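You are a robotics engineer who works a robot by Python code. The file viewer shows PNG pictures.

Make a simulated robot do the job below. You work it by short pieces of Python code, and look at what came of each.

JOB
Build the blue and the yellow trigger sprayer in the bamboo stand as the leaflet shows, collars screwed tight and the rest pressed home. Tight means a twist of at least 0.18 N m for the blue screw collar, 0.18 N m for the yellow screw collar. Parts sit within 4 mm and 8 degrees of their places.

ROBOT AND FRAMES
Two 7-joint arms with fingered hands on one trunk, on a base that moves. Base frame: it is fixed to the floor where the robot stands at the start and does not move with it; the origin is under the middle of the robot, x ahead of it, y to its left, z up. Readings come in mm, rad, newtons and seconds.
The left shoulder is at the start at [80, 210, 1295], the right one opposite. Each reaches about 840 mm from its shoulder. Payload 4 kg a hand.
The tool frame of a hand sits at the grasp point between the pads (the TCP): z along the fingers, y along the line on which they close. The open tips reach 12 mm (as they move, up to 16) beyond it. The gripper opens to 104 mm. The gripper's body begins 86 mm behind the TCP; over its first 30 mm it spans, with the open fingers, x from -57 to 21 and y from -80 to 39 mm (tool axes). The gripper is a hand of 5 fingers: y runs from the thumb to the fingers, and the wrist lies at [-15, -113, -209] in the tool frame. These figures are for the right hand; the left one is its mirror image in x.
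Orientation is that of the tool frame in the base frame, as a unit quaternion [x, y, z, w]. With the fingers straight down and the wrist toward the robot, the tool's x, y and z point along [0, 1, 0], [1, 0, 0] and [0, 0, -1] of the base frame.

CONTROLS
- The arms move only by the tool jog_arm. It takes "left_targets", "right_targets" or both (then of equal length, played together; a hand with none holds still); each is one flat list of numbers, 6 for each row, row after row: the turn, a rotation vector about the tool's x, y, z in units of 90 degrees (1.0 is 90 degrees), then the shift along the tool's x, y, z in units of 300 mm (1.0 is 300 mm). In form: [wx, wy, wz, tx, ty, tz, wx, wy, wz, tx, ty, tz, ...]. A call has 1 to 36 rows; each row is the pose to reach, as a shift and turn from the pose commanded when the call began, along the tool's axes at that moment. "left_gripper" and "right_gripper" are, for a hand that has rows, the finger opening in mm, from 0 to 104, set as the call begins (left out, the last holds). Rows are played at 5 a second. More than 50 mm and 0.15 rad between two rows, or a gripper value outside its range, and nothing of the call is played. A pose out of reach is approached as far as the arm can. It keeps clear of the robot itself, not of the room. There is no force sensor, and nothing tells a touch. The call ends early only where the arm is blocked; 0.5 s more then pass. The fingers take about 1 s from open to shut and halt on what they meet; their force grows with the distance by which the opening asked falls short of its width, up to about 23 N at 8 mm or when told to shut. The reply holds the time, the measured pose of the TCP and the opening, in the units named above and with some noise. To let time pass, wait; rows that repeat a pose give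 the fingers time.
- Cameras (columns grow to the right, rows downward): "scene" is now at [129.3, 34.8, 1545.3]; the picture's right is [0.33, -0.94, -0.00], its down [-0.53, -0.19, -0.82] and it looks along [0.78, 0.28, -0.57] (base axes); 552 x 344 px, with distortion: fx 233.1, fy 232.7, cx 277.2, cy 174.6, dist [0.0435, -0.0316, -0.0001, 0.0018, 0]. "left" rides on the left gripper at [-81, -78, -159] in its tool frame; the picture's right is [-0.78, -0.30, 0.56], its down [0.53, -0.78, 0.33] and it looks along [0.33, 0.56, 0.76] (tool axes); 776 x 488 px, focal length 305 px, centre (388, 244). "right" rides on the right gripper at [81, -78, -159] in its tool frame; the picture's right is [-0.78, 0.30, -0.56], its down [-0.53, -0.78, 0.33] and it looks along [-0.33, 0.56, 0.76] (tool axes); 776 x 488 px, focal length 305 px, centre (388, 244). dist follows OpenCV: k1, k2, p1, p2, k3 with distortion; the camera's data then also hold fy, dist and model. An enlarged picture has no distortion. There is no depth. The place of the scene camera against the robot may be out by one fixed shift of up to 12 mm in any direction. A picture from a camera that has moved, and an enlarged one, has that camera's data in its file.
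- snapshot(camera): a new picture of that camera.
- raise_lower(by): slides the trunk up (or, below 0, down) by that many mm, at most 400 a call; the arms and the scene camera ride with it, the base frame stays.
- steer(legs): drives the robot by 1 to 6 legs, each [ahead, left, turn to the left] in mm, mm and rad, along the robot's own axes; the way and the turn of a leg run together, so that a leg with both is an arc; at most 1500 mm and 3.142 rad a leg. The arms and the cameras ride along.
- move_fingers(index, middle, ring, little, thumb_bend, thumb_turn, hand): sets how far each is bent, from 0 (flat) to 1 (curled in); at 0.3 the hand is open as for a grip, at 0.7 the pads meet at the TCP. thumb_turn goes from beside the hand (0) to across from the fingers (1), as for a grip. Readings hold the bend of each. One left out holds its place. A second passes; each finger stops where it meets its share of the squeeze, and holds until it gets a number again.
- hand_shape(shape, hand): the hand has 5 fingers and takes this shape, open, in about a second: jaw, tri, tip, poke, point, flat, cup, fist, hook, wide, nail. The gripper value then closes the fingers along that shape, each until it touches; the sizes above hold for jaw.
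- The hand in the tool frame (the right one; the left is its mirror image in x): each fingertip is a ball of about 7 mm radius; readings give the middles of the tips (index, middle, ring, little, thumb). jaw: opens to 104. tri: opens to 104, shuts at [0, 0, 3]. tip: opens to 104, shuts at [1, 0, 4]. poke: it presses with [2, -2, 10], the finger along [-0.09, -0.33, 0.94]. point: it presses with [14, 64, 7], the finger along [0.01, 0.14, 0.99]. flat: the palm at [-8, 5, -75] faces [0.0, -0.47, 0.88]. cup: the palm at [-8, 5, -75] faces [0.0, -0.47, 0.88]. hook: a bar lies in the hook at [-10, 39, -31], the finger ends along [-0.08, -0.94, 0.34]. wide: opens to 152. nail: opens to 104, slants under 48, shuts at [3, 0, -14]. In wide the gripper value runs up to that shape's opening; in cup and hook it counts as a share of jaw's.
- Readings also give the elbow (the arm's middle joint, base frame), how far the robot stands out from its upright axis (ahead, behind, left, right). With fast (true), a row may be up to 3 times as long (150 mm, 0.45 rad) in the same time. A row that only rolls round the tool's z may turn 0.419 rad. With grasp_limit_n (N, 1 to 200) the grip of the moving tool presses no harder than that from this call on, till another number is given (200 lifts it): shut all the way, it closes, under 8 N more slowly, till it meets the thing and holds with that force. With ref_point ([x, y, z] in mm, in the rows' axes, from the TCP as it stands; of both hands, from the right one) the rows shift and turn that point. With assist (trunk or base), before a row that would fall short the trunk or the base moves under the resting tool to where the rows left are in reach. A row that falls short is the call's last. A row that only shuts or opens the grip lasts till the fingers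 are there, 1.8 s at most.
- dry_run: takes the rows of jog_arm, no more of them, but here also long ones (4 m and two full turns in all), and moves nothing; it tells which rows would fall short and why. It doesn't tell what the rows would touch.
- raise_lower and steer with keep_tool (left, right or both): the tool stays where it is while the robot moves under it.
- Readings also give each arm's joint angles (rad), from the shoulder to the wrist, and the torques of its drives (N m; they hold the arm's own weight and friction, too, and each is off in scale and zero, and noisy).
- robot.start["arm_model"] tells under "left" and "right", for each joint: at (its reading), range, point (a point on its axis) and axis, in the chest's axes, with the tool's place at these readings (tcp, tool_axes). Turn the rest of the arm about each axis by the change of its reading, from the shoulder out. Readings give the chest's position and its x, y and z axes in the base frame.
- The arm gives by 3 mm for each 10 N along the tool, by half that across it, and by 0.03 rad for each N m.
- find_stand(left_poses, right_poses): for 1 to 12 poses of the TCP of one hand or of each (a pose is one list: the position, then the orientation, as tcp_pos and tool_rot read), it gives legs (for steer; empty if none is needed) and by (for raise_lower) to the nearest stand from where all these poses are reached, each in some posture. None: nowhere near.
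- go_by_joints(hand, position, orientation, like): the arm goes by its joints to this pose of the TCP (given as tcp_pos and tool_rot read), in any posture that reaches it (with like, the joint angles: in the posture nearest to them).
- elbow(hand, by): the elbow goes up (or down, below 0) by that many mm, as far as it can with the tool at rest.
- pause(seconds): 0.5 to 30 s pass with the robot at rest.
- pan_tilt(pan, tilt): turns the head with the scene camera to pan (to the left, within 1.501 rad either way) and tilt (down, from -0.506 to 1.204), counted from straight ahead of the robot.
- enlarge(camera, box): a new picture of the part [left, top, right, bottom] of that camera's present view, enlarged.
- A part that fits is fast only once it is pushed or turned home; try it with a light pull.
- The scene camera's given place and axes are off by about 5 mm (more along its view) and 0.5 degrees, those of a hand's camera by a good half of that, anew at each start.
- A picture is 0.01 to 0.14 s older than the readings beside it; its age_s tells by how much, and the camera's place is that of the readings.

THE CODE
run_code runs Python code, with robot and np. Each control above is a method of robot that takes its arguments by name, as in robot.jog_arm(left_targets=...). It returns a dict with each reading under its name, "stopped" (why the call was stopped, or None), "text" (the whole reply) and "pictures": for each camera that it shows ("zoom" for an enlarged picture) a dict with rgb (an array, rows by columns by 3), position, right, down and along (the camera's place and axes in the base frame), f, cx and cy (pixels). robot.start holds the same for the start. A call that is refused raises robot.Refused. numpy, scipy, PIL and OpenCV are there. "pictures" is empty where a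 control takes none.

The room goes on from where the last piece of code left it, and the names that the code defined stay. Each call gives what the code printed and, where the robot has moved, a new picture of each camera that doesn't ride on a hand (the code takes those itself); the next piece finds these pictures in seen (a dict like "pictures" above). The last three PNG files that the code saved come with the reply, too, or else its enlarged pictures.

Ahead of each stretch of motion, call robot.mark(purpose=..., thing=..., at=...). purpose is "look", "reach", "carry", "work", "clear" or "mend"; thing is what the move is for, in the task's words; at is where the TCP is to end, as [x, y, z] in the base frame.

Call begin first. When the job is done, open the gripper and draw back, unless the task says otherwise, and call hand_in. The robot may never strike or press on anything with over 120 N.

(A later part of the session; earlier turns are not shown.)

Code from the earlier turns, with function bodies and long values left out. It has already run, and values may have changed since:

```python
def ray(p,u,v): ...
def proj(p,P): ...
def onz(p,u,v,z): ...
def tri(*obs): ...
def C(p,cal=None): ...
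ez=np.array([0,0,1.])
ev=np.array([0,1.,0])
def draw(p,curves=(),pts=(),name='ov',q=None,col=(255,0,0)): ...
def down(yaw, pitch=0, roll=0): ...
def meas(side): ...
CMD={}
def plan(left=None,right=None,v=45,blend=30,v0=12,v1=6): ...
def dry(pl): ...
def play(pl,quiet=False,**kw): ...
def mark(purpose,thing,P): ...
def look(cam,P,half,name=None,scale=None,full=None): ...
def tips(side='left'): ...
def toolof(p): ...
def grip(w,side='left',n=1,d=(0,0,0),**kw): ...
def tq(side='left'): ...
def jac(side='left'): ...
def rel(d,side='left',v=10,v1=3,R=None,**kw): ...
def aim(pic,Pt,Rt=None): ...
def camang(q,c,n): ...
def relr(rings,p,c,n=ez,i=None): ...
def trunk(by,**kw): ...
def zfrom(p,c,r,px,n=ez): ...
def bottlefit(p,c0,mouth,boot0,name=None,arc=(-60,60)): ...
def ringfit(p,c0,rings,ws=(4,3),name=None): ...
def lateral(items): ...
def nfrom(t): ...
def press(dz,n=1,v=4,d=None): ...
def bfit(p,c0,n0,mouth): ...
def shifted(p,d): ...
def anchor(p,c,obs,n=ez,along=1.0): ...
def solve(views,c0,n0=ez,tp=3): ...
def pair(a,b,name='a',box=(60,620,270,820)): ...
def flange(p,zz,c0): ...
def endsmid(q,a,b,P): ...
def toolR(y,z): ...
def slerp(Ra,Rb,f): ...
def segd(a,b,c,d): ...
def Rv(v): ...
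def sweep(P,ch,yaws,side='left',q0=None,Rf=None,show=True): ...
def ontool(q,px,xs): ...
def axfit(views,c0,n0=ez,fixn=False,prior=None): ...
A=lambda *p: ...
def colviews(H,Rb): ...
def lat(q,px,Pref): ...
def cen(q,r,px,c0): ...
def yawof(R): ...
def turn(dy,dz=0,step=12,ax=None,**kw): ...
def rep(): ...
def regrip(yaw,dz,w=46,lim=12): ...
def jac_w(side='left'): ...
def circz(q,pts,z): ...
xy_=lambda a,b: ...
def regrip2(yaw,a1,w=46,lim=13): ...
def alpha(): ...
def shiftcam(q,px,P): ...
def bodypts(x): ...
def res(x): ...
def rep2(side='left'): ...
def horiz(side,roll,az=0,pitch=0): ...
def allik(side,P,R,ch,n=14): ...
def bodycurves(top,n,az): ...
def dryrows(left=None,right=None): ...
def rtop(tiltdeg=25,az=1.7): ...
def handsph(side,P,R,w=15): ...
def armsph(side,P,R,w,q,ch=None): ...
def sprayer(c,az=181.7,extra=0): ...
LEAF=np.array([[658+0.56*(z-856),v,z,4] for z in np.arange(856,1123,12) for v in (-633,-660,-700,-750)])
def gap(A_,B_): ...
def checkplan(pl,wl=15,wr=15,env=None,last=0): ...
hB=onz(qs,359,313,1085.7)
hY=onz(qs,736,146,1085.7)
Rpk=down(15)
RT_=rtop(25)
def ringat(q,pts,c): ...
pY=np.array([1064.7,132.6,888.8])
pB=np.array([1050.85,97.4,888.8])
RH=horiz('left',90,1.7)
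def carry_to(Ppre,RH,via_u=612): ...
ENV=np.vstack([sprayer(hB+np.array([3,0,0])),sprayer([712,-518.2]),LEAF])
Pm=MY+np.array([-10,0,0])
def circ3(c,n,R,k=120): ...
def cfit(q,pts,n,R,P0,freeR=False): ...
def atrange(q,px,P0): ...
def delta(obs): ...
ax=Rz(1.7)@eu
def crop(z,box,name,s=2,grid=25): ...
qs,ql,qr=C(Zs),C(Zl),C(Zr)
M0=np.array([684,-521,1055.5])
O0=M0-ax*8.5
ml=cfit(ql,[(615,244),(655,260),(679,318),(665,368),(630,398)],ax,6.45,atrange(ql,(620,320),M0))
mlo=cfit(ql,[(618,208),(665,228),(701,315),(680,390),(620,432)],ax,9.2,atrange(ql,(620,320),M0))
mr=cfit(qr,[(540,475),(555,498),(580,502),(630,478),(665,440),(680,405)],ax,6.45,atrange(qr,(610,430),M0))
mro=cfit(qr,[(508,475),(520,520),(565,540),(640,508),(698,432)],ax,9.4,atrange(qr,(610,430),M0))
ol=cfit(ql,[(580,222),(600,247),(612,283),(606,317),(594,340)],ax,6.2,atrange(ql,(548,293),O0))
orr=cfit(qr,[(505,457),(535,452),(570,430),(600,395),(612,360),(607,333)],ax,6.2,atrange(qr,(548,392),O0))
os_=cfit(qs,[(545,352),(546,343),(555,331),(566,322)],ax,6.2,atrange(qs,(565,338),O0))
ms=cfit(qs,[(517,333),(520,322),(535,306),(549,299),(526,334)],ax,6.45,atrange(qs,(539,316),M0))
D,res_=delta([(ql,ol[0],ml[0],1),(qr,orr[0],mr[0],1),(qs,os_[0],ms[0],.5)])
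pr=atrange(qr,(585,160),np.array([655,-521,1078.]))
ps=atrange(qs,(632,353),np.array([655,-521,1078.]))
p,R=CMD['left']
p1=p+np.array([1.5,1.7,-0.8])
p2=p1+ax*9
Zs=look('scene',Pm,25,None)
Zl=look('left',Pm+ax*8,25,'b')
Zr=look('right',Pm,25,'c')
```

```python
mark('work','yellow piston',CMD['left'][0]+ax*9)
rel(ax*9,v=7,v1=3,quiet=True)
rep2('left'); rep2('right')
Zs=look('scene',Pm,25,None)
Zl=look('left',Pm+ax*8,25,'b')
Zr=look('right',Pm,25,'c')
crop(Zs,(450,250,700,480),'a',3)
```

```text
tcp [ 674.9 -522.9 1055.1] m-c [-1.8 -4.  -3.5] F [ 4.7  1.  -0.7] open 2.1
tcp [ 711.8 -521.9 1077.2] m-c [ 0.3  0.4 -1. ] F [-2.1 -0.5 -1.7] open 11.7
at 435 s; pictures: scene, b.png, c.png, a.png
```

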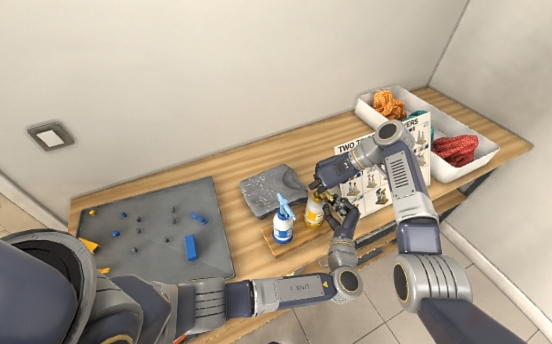

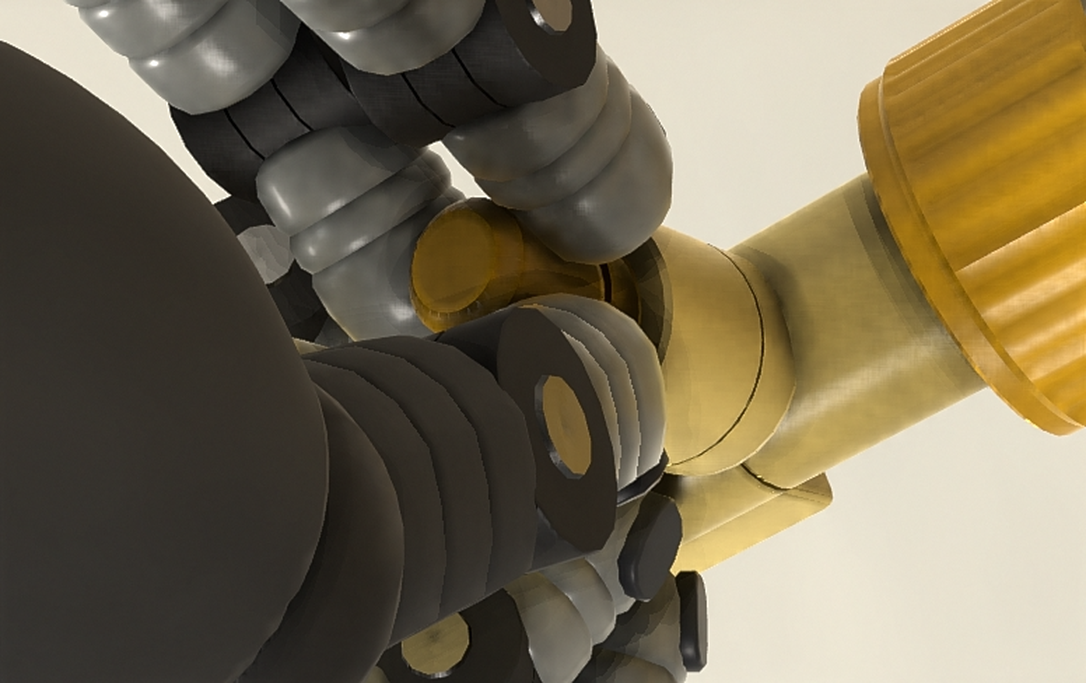

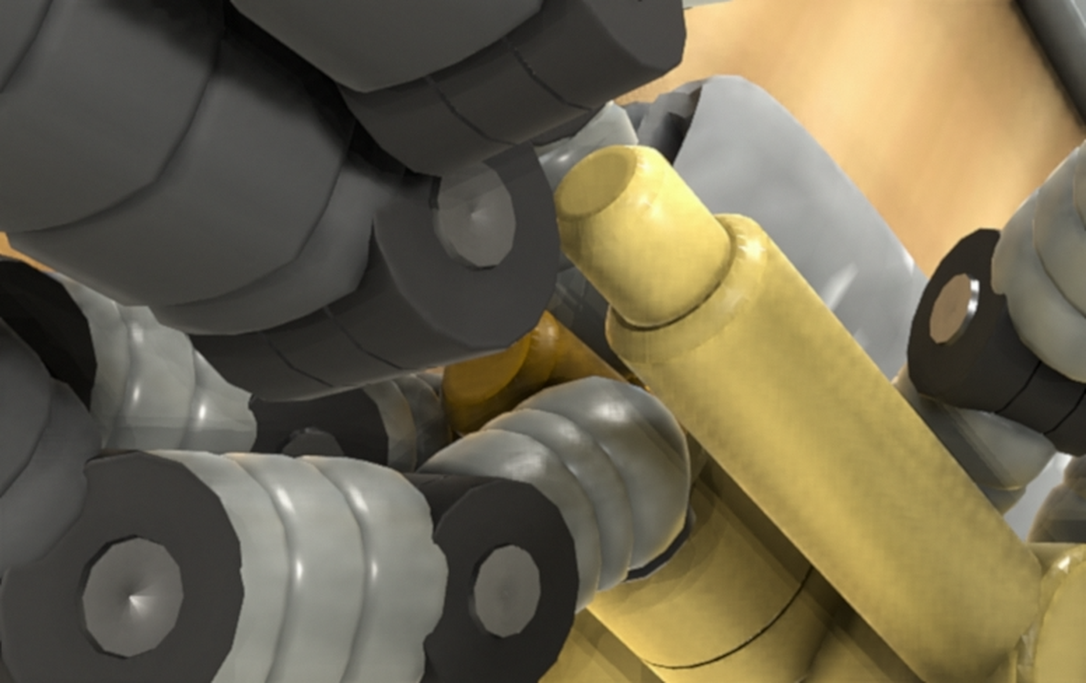

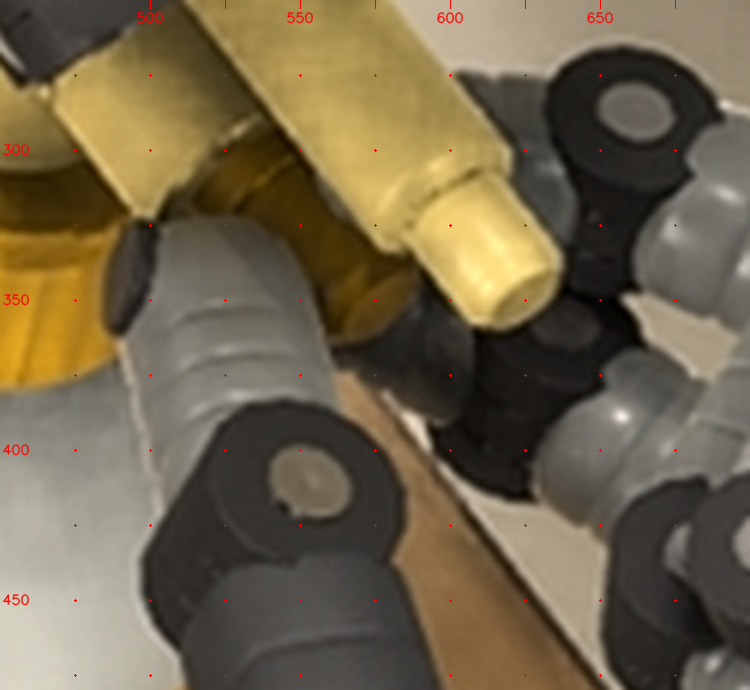

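```python
def both(dl,dr,v=6,**kw):
    (p,R),(p2,R2)=CMD['left'],CMD['right']
    return play(plan(left=[(p+np.array(dl,float),R)],right=[(p2+np.array(dr,float),R2)],v=v,v0=min(v,4),v1=3),quiet=True,**kw)
def pics(Pm=None,box=(450,250,700,480),dl=8):
    global Zs,Zl,Zr,qs,ql,qr
    Pm=globals()['Pm'] if Pm is None else Pm
    Zs=look('scene',Pm,25,None);Zl=look('left',Pm+ax*dl,25,'b');Zr=look('right',Pm,25,'c');crop(Zs,box,'a',3)
    qs,ql,qr=C(Zs),C(Zl),C(Zr)
both(ax*2.5,-ax*3.5)
rep2('left'); rep2('right'); pics()
```

```text
tcp [ 674.4 -523.1 1055.3] m-c [-4.8 -4.3 -3.3] F [ 8.7  2.  -1. ] open 2.1
tcp [ 710.  -521.4 1078.9] m-c [2.  1.1 0.7] F [-6.  -2.5 -1.3] open 11.3
at 436 s; pictures: scene, b.png, c.png, a.png
```

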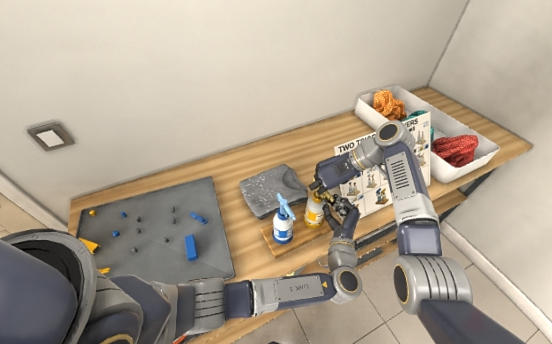

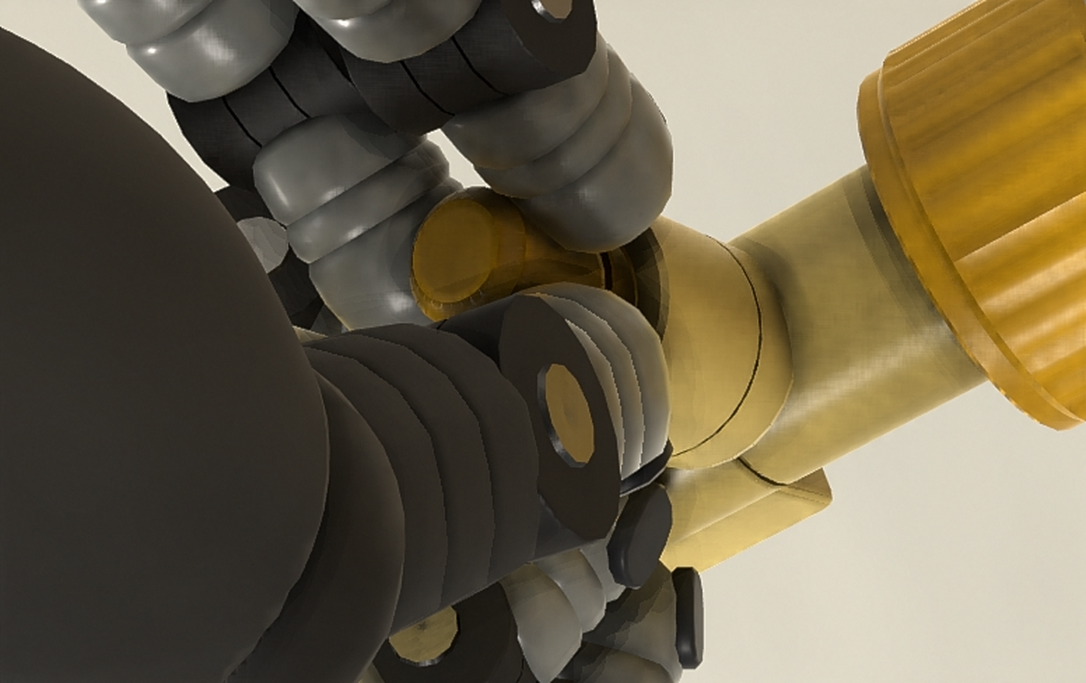

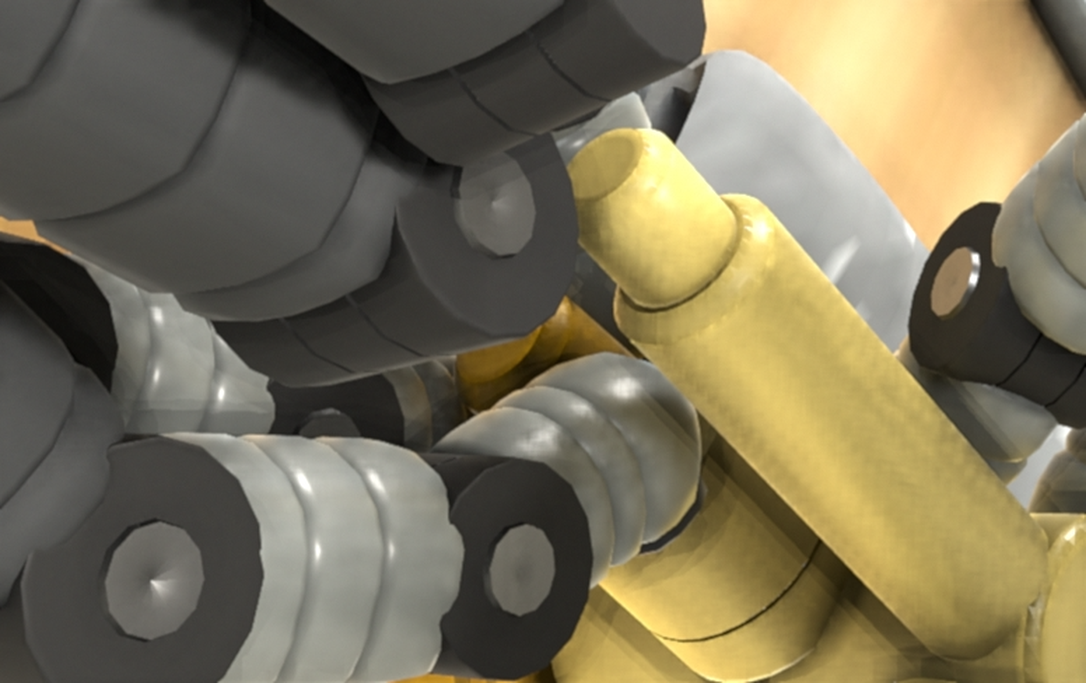

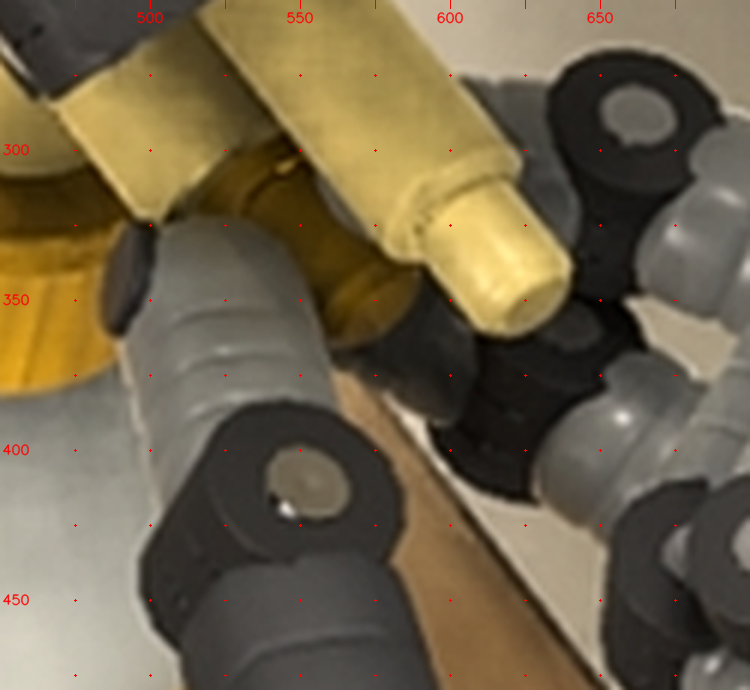

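```python
both(-ax*9,ax*5,v=8)
rep2('left'); rep2('right'); pics()
```

```text
tcp [ 671.3 -522.3 1055.2] m-c [ 1.1 -3.2 -3.4] F [-0.3 -0.  -0.4] open 3.6
tcp [ 711.3 -520.1 1078.2] m-c [-1.7  2.2  0. ] F [ 0.9  0.6 -0.4] open 11.3
at 437 s; pictures: scene, b.png, c.png, a.png
```

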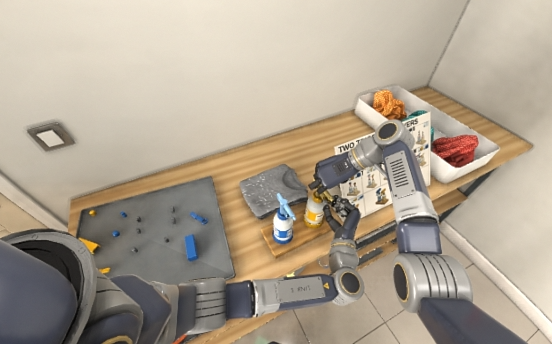

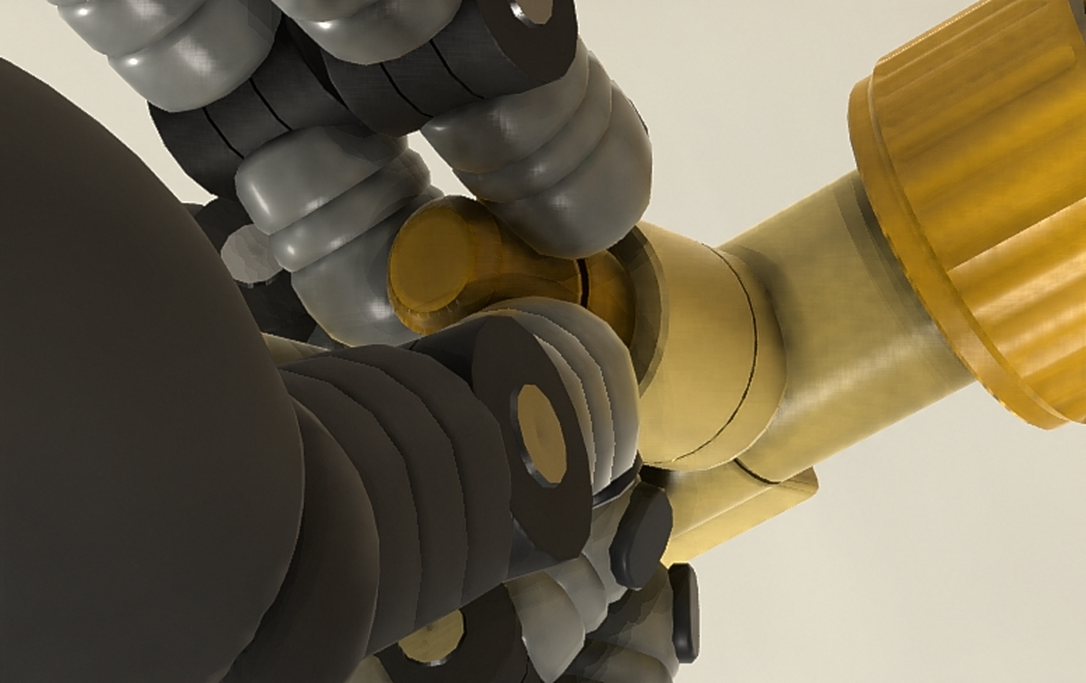

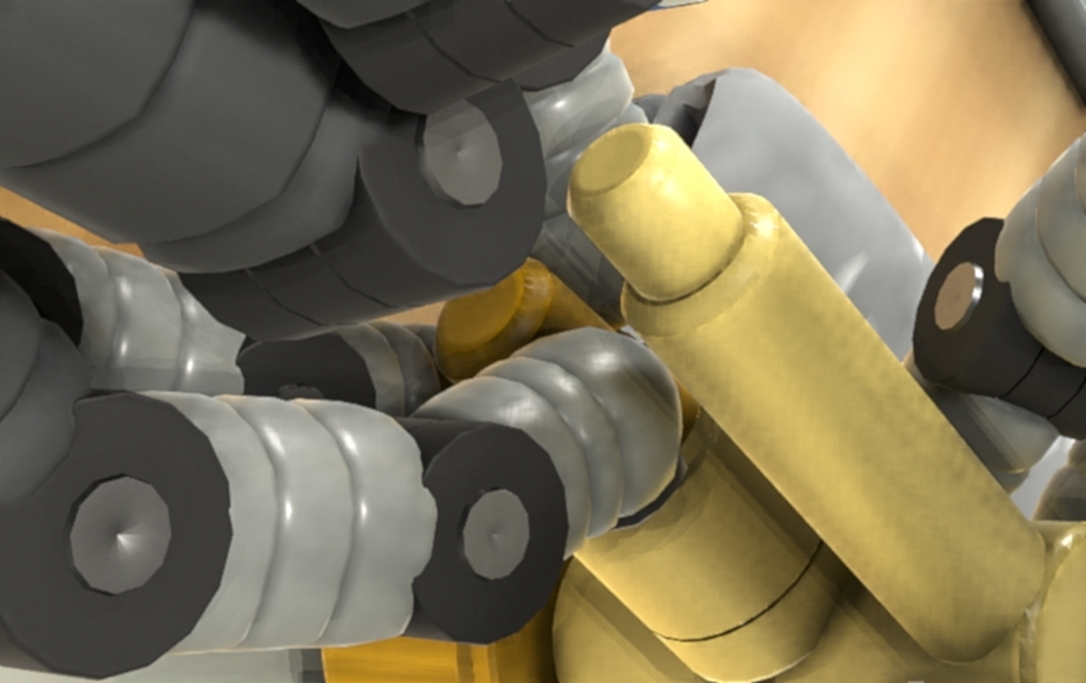

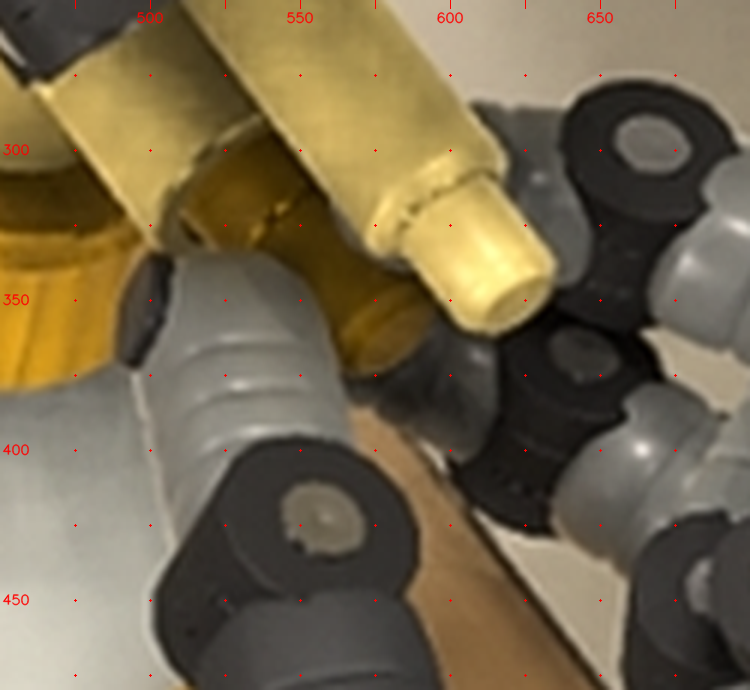

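```python
mark('mend','yellow piston',CMD['left'][0]+ax*3.5)
both(ax*3.5,-ax*1.5,v=8)
grip(13,n=1,quiet=True)
rel(-ax*5.5,v=12,v1=5,quiet=True)
pics()
rep2('left'); print(tips('left'))
```

```text
tcp [ 669.4 -523.8 1056.8] m-c [ 1.2 -4.7 -1.8] F [-0.  -0.4 -0.1] open 12.0
[[ 673.74 -535.63 1047.94]
 [ 673.59 -538.38 1065.55]
 [ 605.76 -521.02 1082.31]
 [ 601.37 -518.2  1094.1 ]
 [ 671.51 -509.86 1055.56]]
at 440 s; pictures: scene, b.png, c.png, a.png
```

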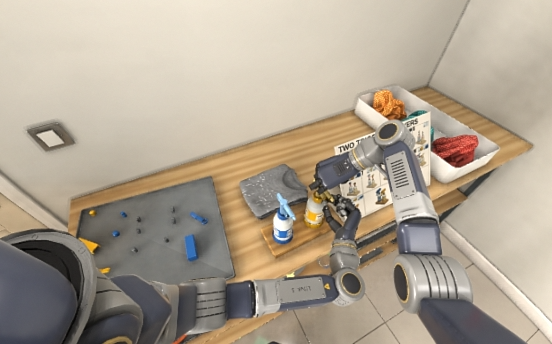

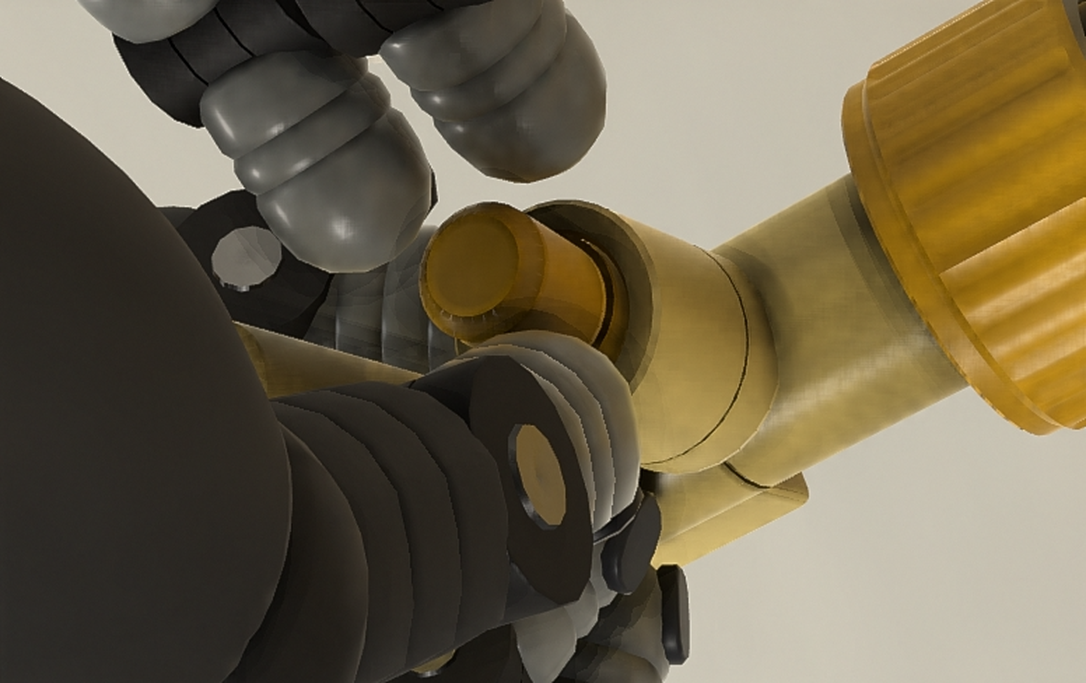

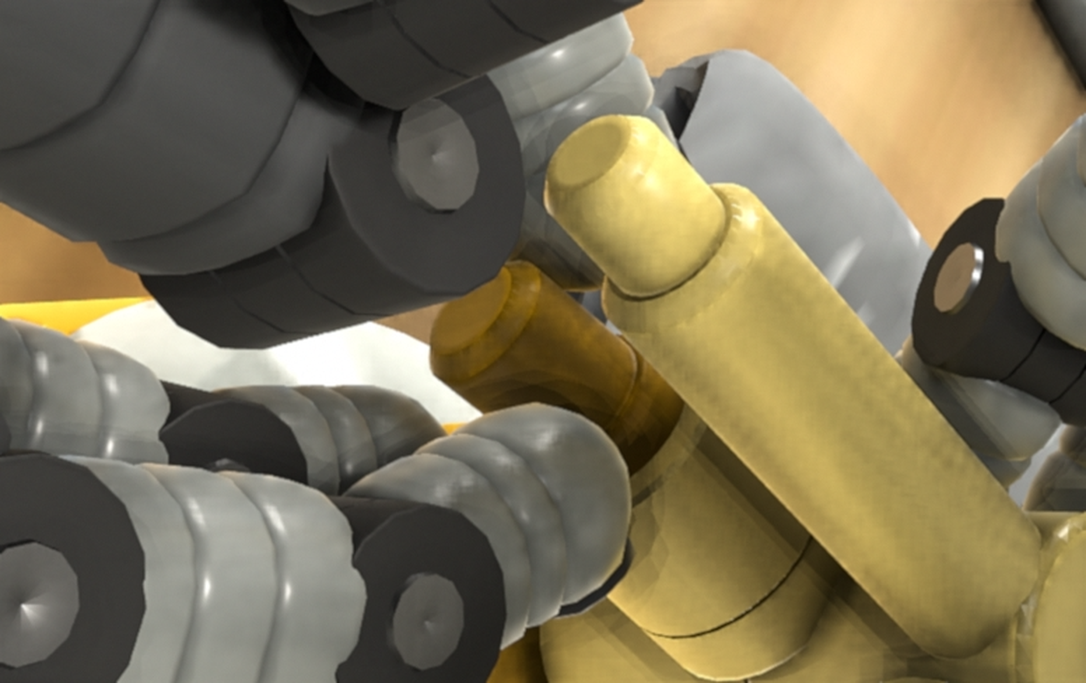

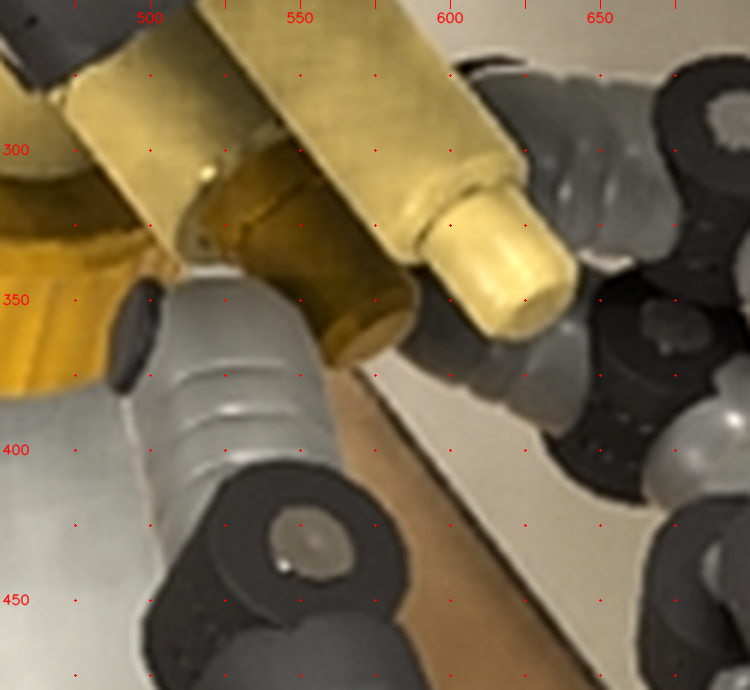

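```python
M0=np.array([684,-521.6,1055.])
mlo=cfit(ql,[(570,200),(620,222),(655,295),(648,355),(636,390)],ax,9.2,atrange(ql,(570,310),M0));print(mlo)
sh=cfit(ql,[(585,245),(603,270),(611,300),(606,328),(597,347)],ax,5.6,atrange(ql,(560,305),M0-ax*3));print(sh)
o,d=ray(ql,472,268)
# nearest point of the ray to the axis through the mouth
def onaxis(q,px,P,a):
    o,d=ray(q,*px);s=np.linalg.lstsq(np.c_[a,-d],o-P,rcond=None)[0];return s[0],(o+s[1]*d-(P+s[0]*a))
print('rear',onaxis(ql,(472,268),mlo[0],ax),'shoulder',onaxis(ql,proj(ql,sh[0]),mlo[0],ax))
print(toolof(Zl) if False else '', meas('left')[0])
```

```text
(array([ 683.99, -521.15, 1055.44]), 9.2, np.float64(4.95225814986832))
(array([ 681.44, -521.1 , 1054.62]), 5.6, np.float64(1.2884855808479723))
rear (np.float64(-13.354304135095816), array([ 0.03, -0.87, -0.88])) shoulder (np.float64(-1.539386599747899), array([ 0.01, -0.35, -0.35]))
 [ 669.4  -523.82 1056.8 ]
at 440 s; pictures: none, as the robot has not moved
```

```python
mark('work','yellow piston',CMD['left'][0]+ax*8)
grip(0,n=2,d=(1,1.0,-0.8),grasp_limit_n=10,quiet=True)
rep2('left'); print(tips('left')[[0,1,4]])
both(ax*6,-ax*2,v=7)
rep2('left'); rep2('right'); print(tips('left')[[0,1,4]]); pics()
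```

```text
tcp [ 670.4 -519.8 1055.8] m-c [ 1.2 -1.7 -2. ] F [-0.4  0.4 -0.1] open 4.6
[[ 674.7  -527.92 1047.32]
 [ 673.44 -528.51 1065.52]
 [ 673.32 -510.53 1055.67]]
tcp [ 673.7 -521.  1056. ] m-c [-1.5 -3.  -1.8] F [ 4.5 -0.5 -2.7] open 3.7
tcp [ 709.4 -521.1 1078. ] m-c [-0.1  1.4 -0.2] F [-2.4  1.2  2.1] open 11.9
[[ 676.01 -527.58 1047.21]
 [ 677.49 -527.72 1064.92]
 [ 677.24 -512.13 1056.09]]
at 442 s; pictures: scene, b.png, c.png, a.png
```

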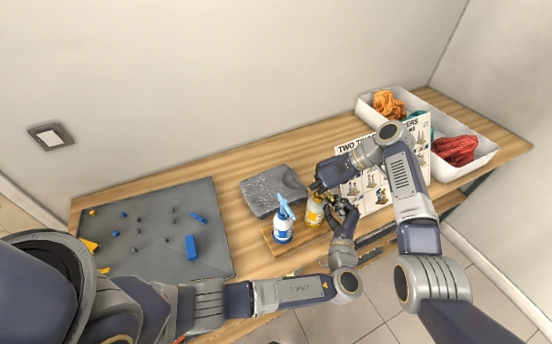

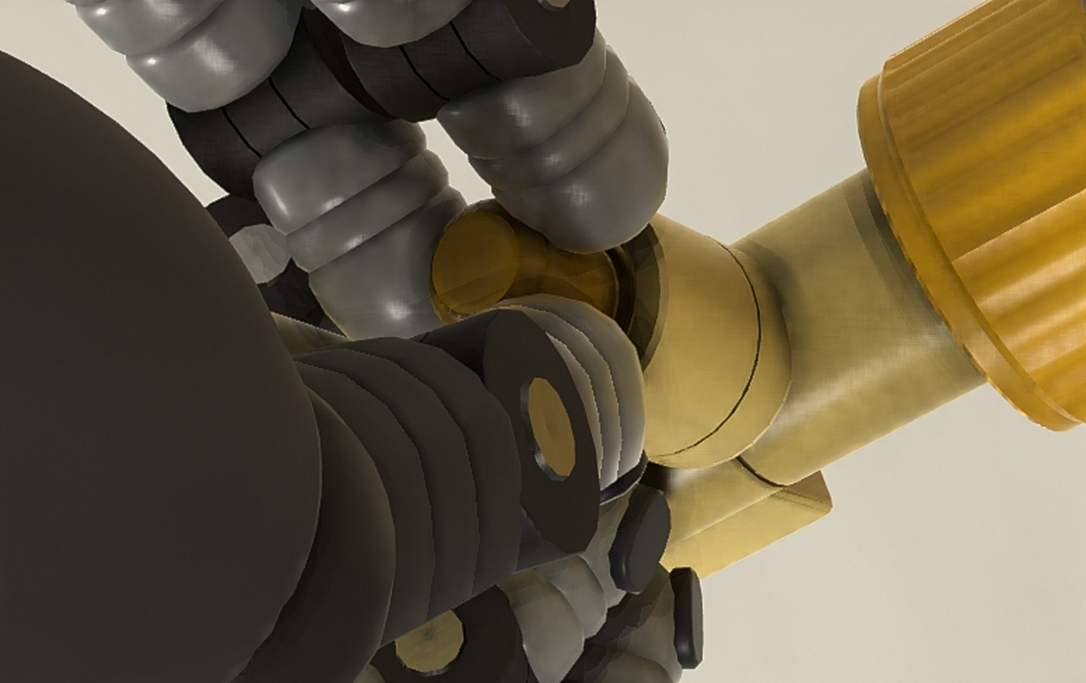

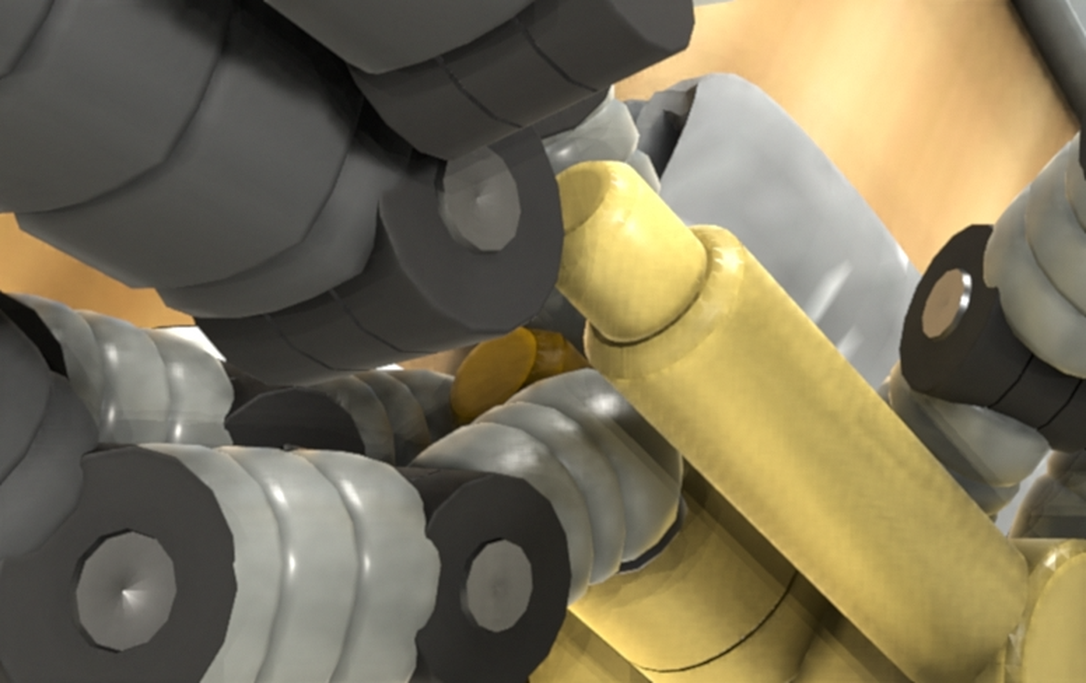

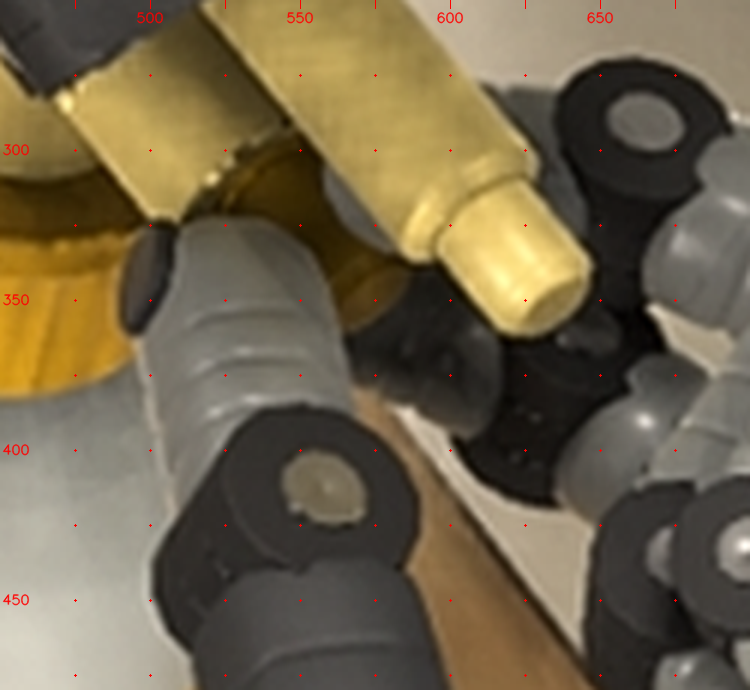

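```python
both(-ax*6,ax*3,v=8)
rep2('left'); rep2('right'); pics()
```

```text
tcp [ 671.2 -520.6 1056.6] m-c [ 1.9 -2.5 -1.2] F [-3.7  1.4 -3.5] open 3.5
tcp [ 710.8 -522.  1078.3] m-c [-1.7  0.4  0.1] F [2.5 0.2 1. ] open 11.4
at 443 s; pictures: scene, b.png, c.png, a.png
```

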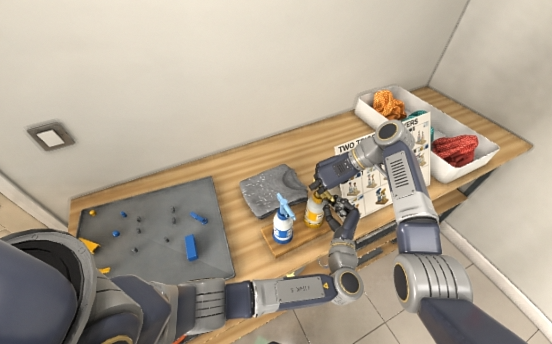

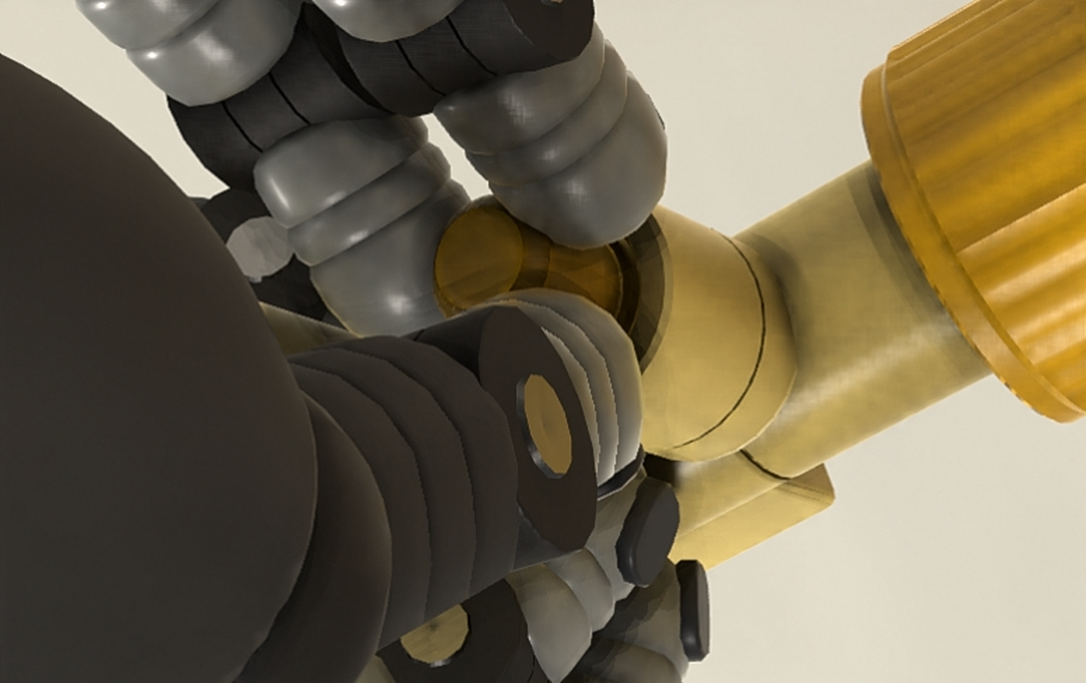

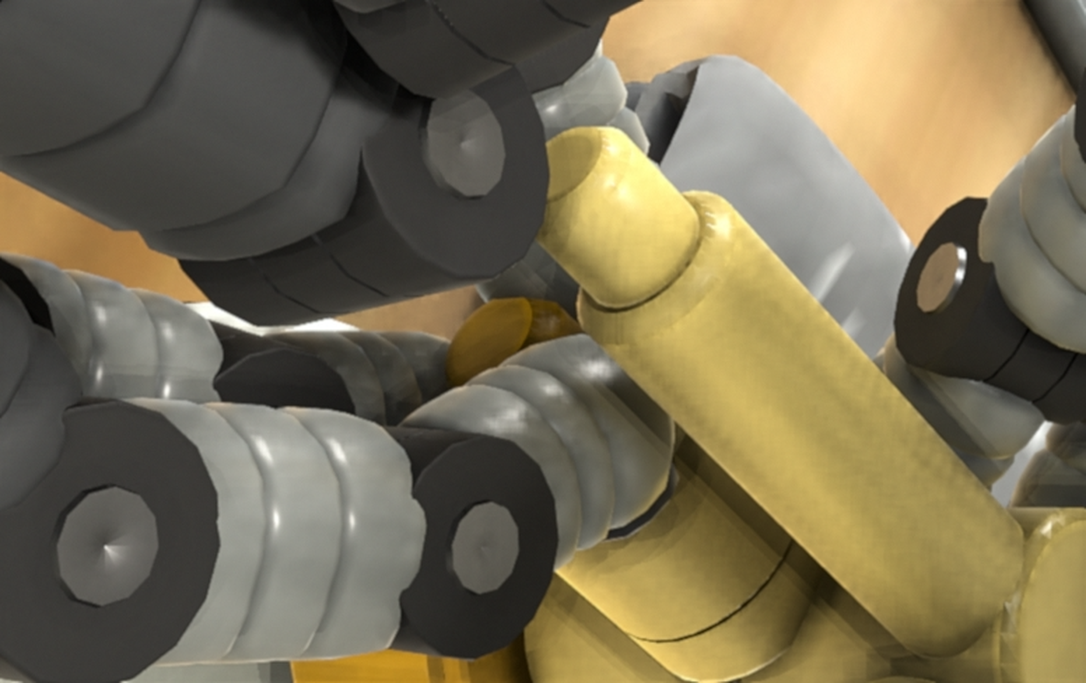

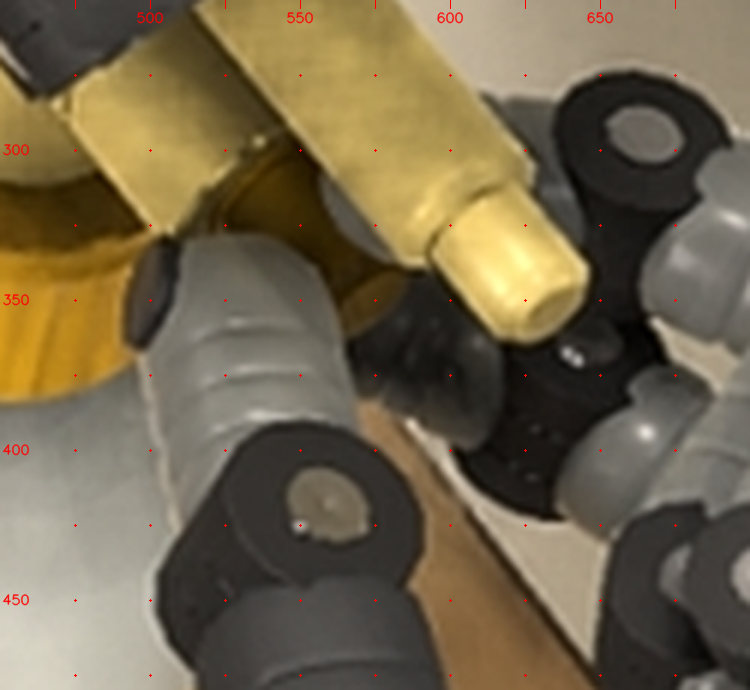

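```python
print(hB,hY,pB,pY,Rpk, type(ENV), len(ENV))
Zb=look('right',np.array([700,-393,1065.]),45,'c')
Zs=look('scene',np.array([700,-393,1065.]),45,'a')
```

```text
[ 708.13 -393.76 1085.7 ] [ 711.68 -518.16 1085.7 ] [1050.85   97.4   888.8 ] [1064.7  132.6  888.8] [[-0.26  0.97  0.  ]
 [ 0.97  0.26  0.  ]
 [ 0.    0.   -1.  ]] <class 'numpy.ndarray'> 160
at 443 s; pictures: c.png, a.png
```

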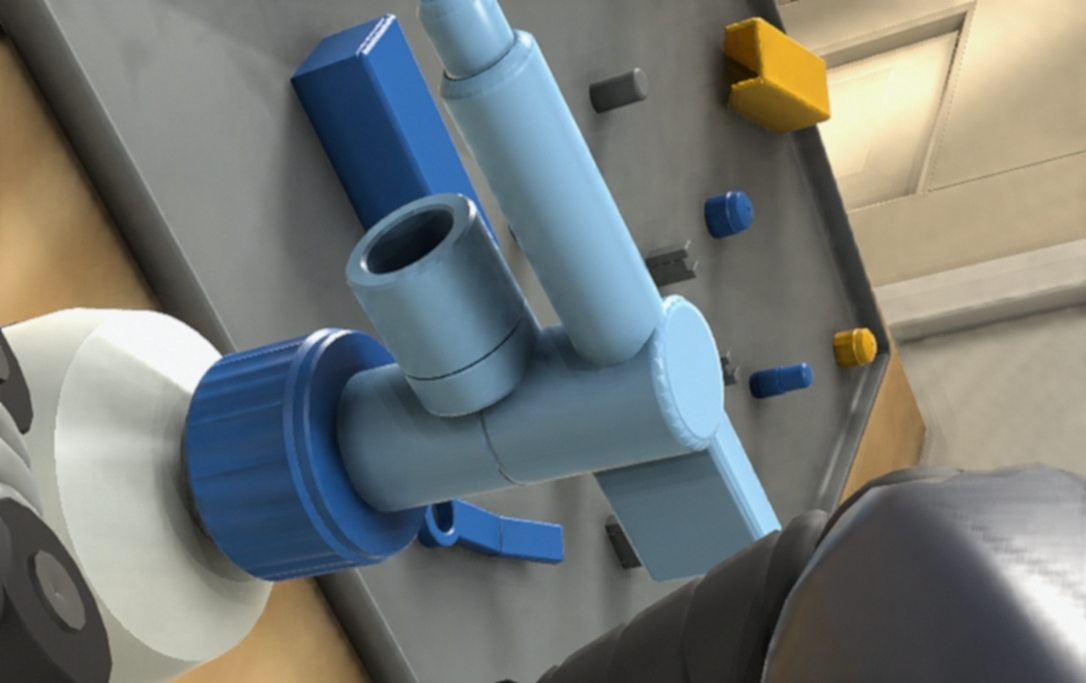

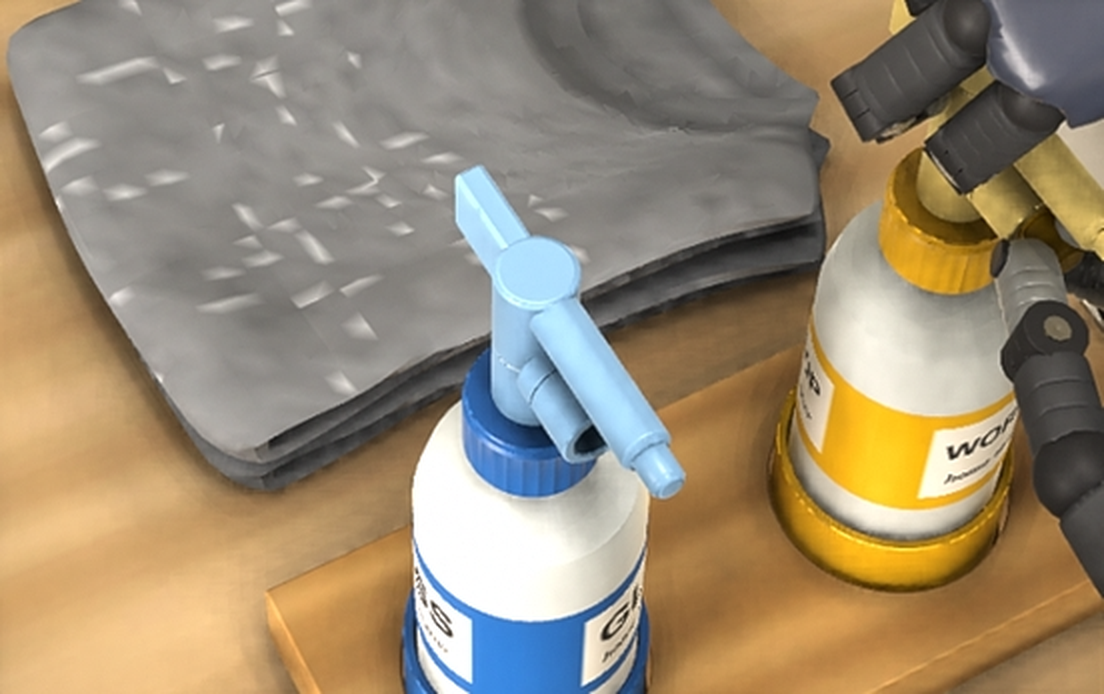

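```python
qb,qs=C(Zb),C(Zs)
print(tri((qb,692,372),(qs,536,269)), onz(qb,692,372,1085.7), onz(qs,536,269,1085.7))
print(tri((qb,408,240),(qs,590,440)), onz(qb,408,240,1056.), onz(qs,668,487,1079.2))
print('CMD r',CMD['right'][0], meas('right')[0])
print(ENV[:3],ENV[-3:])
```

```text
(array([ 709.15, -394.16, 1083.98]), [0.3, 0.3]) [ 706.45 -397.83 1085.7 ] [ 708.41 -393.71 1085.7 ]
(array([ 679.06, -393.43, 1054.15]), [0.3, 0.3]) [ 677.98 -396.11 1056.  ] [ 647.39 -395.54 1079.2 ]
CMD r [ 712.51 -522.34 1078.16] [ 710.79 -521.97 1078.3 ]
[[ 711.13 -393.76  880.     32.  ]
 [ 711.13 -393.76  895.     32.  ]
 [ 711.13 -393.76  910.     32.  ]] [[ 805.84 -660.   1120.      4.  ]
 [ 805.84 -700.   1120.      4.  ]
 [ 805.84 -750.   1120.      4.  ]]
at 443 s; pictures: none, as the robot has not moved
```

```python
def leave_to(Ph,Rh,via_u=612,back=35):
    p,Rc=CMD['left']
    Rm1=down(-55); Rm2=slerp(down(-80),RH,0.45); Rm3=slerp(down(-88),RH,0.85)
    W=[(p-ax*back,Rc)]
    if p[1]<-450: W+=[(np.array([via_u,p[1]+35,p[2]]),RH),(np.array([via_u,-380,p[2]+2]),Rm3)]
    else: W+=[(np.array([via_u,p[1]+20,p[2]+2]),Rm3)]
    W+=[(np.array([via_u+12,-315,1066.]),Rm2),(np.array([690,-235,1075.]),Rm1),(np.array([Ph[0]*0.55+700*0.45,Ph[1]*0.55-230*0.45,1020.]),slerp(Rh,Rm1,0.5)),(Ph+ez*30,Rh),(Ph,Rh)]
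    return W
def shift_right(Pt,up=42):
    p,R=CMD['right'];z=R[:,2]
    return [(p-z*up,R),(Pt-RT_[:,2]*up,RT_),(Pt,RT_)]
PRB=np.array([707.9,-396.1,1078.5]);PRY=np.array([711.0,-521.4,1078.5])
Pg=pB-4.5*ez-Rpk@np.array([-0.5,0,3.7]);Ph=Pg+ez*28+np.array([-.5,3.5,1.5])
pl=plan(left=leave_to(Ph,Rpk),right=shift_right(PRB),v=42,v0=8,blend=25)
dry(pl)
ENV=np.vstack([sprayer((709.3,-394),182,0),sprayer((713,-520),183,1),LEAF])
checkplan(pl,16,38,ENV)
print(len(pl['left']),Ph)
```

```text
32 rows; every row is in reach
left fingertips at the last pose, as now bent (base frame): [[1036.0, 244.0, 914.0], [1029.0, 261.0, 913.0], [1011.0, 270.0, 982.0], [1006.0, 281.0, 987.0], [1017.0, 246.0, 915.0]]
right fingertips at the last pose, as now bent (base frame): [[748.0, -281.0, 1073.0], [764.0, -275.0, 1081.0], [752.0, -294.0, 1149.0], [761.0, -294.0, 1159.0], [760.0, -304.0, 1077.0]]
arm-arm (28, 2, 0) row 0 of 32
left-env (0, 0, 68) row 0 of 32
right-env (7, 0, 47) row 0 of 32
{'left': array([ 0.98,  0.71,  0.3 ,  0.71, -0.08, -0.76, -0.18]), 'right': array([-0.38,  0.78, -0.14,  1.09,  0.85, -1.64, -1.88])}
32 [1050.22  101.38  917.5 ]
at 443 s; pictures: scene
```

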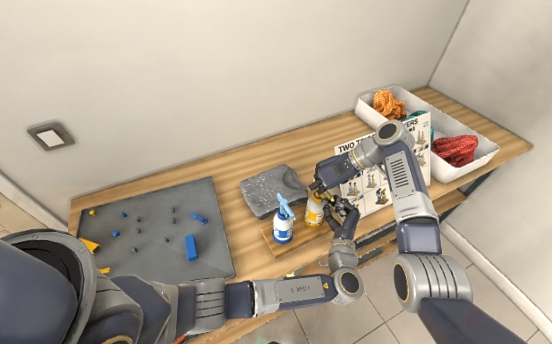

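```python
mark('clear','yellow piston',CMD['left'][0]-ax*35)
(p,R),(p2,R2)=CMD['left'],CMD['right']
play({'left':[(p+ax*1.0,R)],'right':[(p2-ax*1.5+ev*0.8,R2)]},quiet=True,left_gripper=30)
def delay(pl,side,k):
    other='left' if side=='right' else 'right'
    out={side:[CMD[side]]*k+list(pl[side])}
    if other in pl: out[other]=list(pl[other])+[pl[other][-1]]*k
    return out
L=plan(left=leave_to(Ph,Rpk),v=42,v0=8,blend=25)['left']
Rr=plan(right=shift_right(PRB),v=14,v0=5,v1=4,blend=20)['right']
print(len(L),len(Rr))
Rr=[CMD['right']]*3+Rr; Rr=Rr+[Rr[-1]]*(len(L)-len(Rr))
pl={'left':L,'right':Rr}
checkplan(pl,30,38,ENV)
mark('reach','blue piston',Ph)
play(pl,right_gripper=38)
Zl=look('left',pB,30,'b'); Zr=look('right',np.array([705,-394,1070.]),35,'c'); Zs=look('scene',np.array([700,-450,1060.]),80,'a')
```

```text
32 15
arm-arm (25, 2, 0) row 0 of 32
left-env (5, 0, 68) row 0 of 32
right-env (7, 1, 47) row 0 of 32
{'left': array([ 0.98,  0.71,  0.3 ,  0.71, -0.08, -0.76, -0.19]), 'right': array([-0.38,  0.77, -0.14,  1.1 ,  0.85, -1.64, -1.88])}
t 451.6 left tcp [1051.9   97.8  920.1] meas-cmd [ 1.7 -3.6  2.6] rot [ 0.16  0.01 -0.2 ] open 31.3 q [0.949, 0.7, 0.339, 0.744, -0.099, -0.777, -0.195] elb [ 662.  -36. 1156.] chest z 1397.3
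t 451.6 right tcp [ 707.6 -394.3 1079.8] meas-cmd [-0.3  1.8  1.3] rot [ 0.27  0.06 -0.07] open 37.4 q [-0.37, 0.757, -0.147, 1.131, 0.855, -1.653, -1.868] elb [ 363. -437. 1167.] chest z 1397.3
at 452 s; pictures: scene, b.png, c.png, a.png
```

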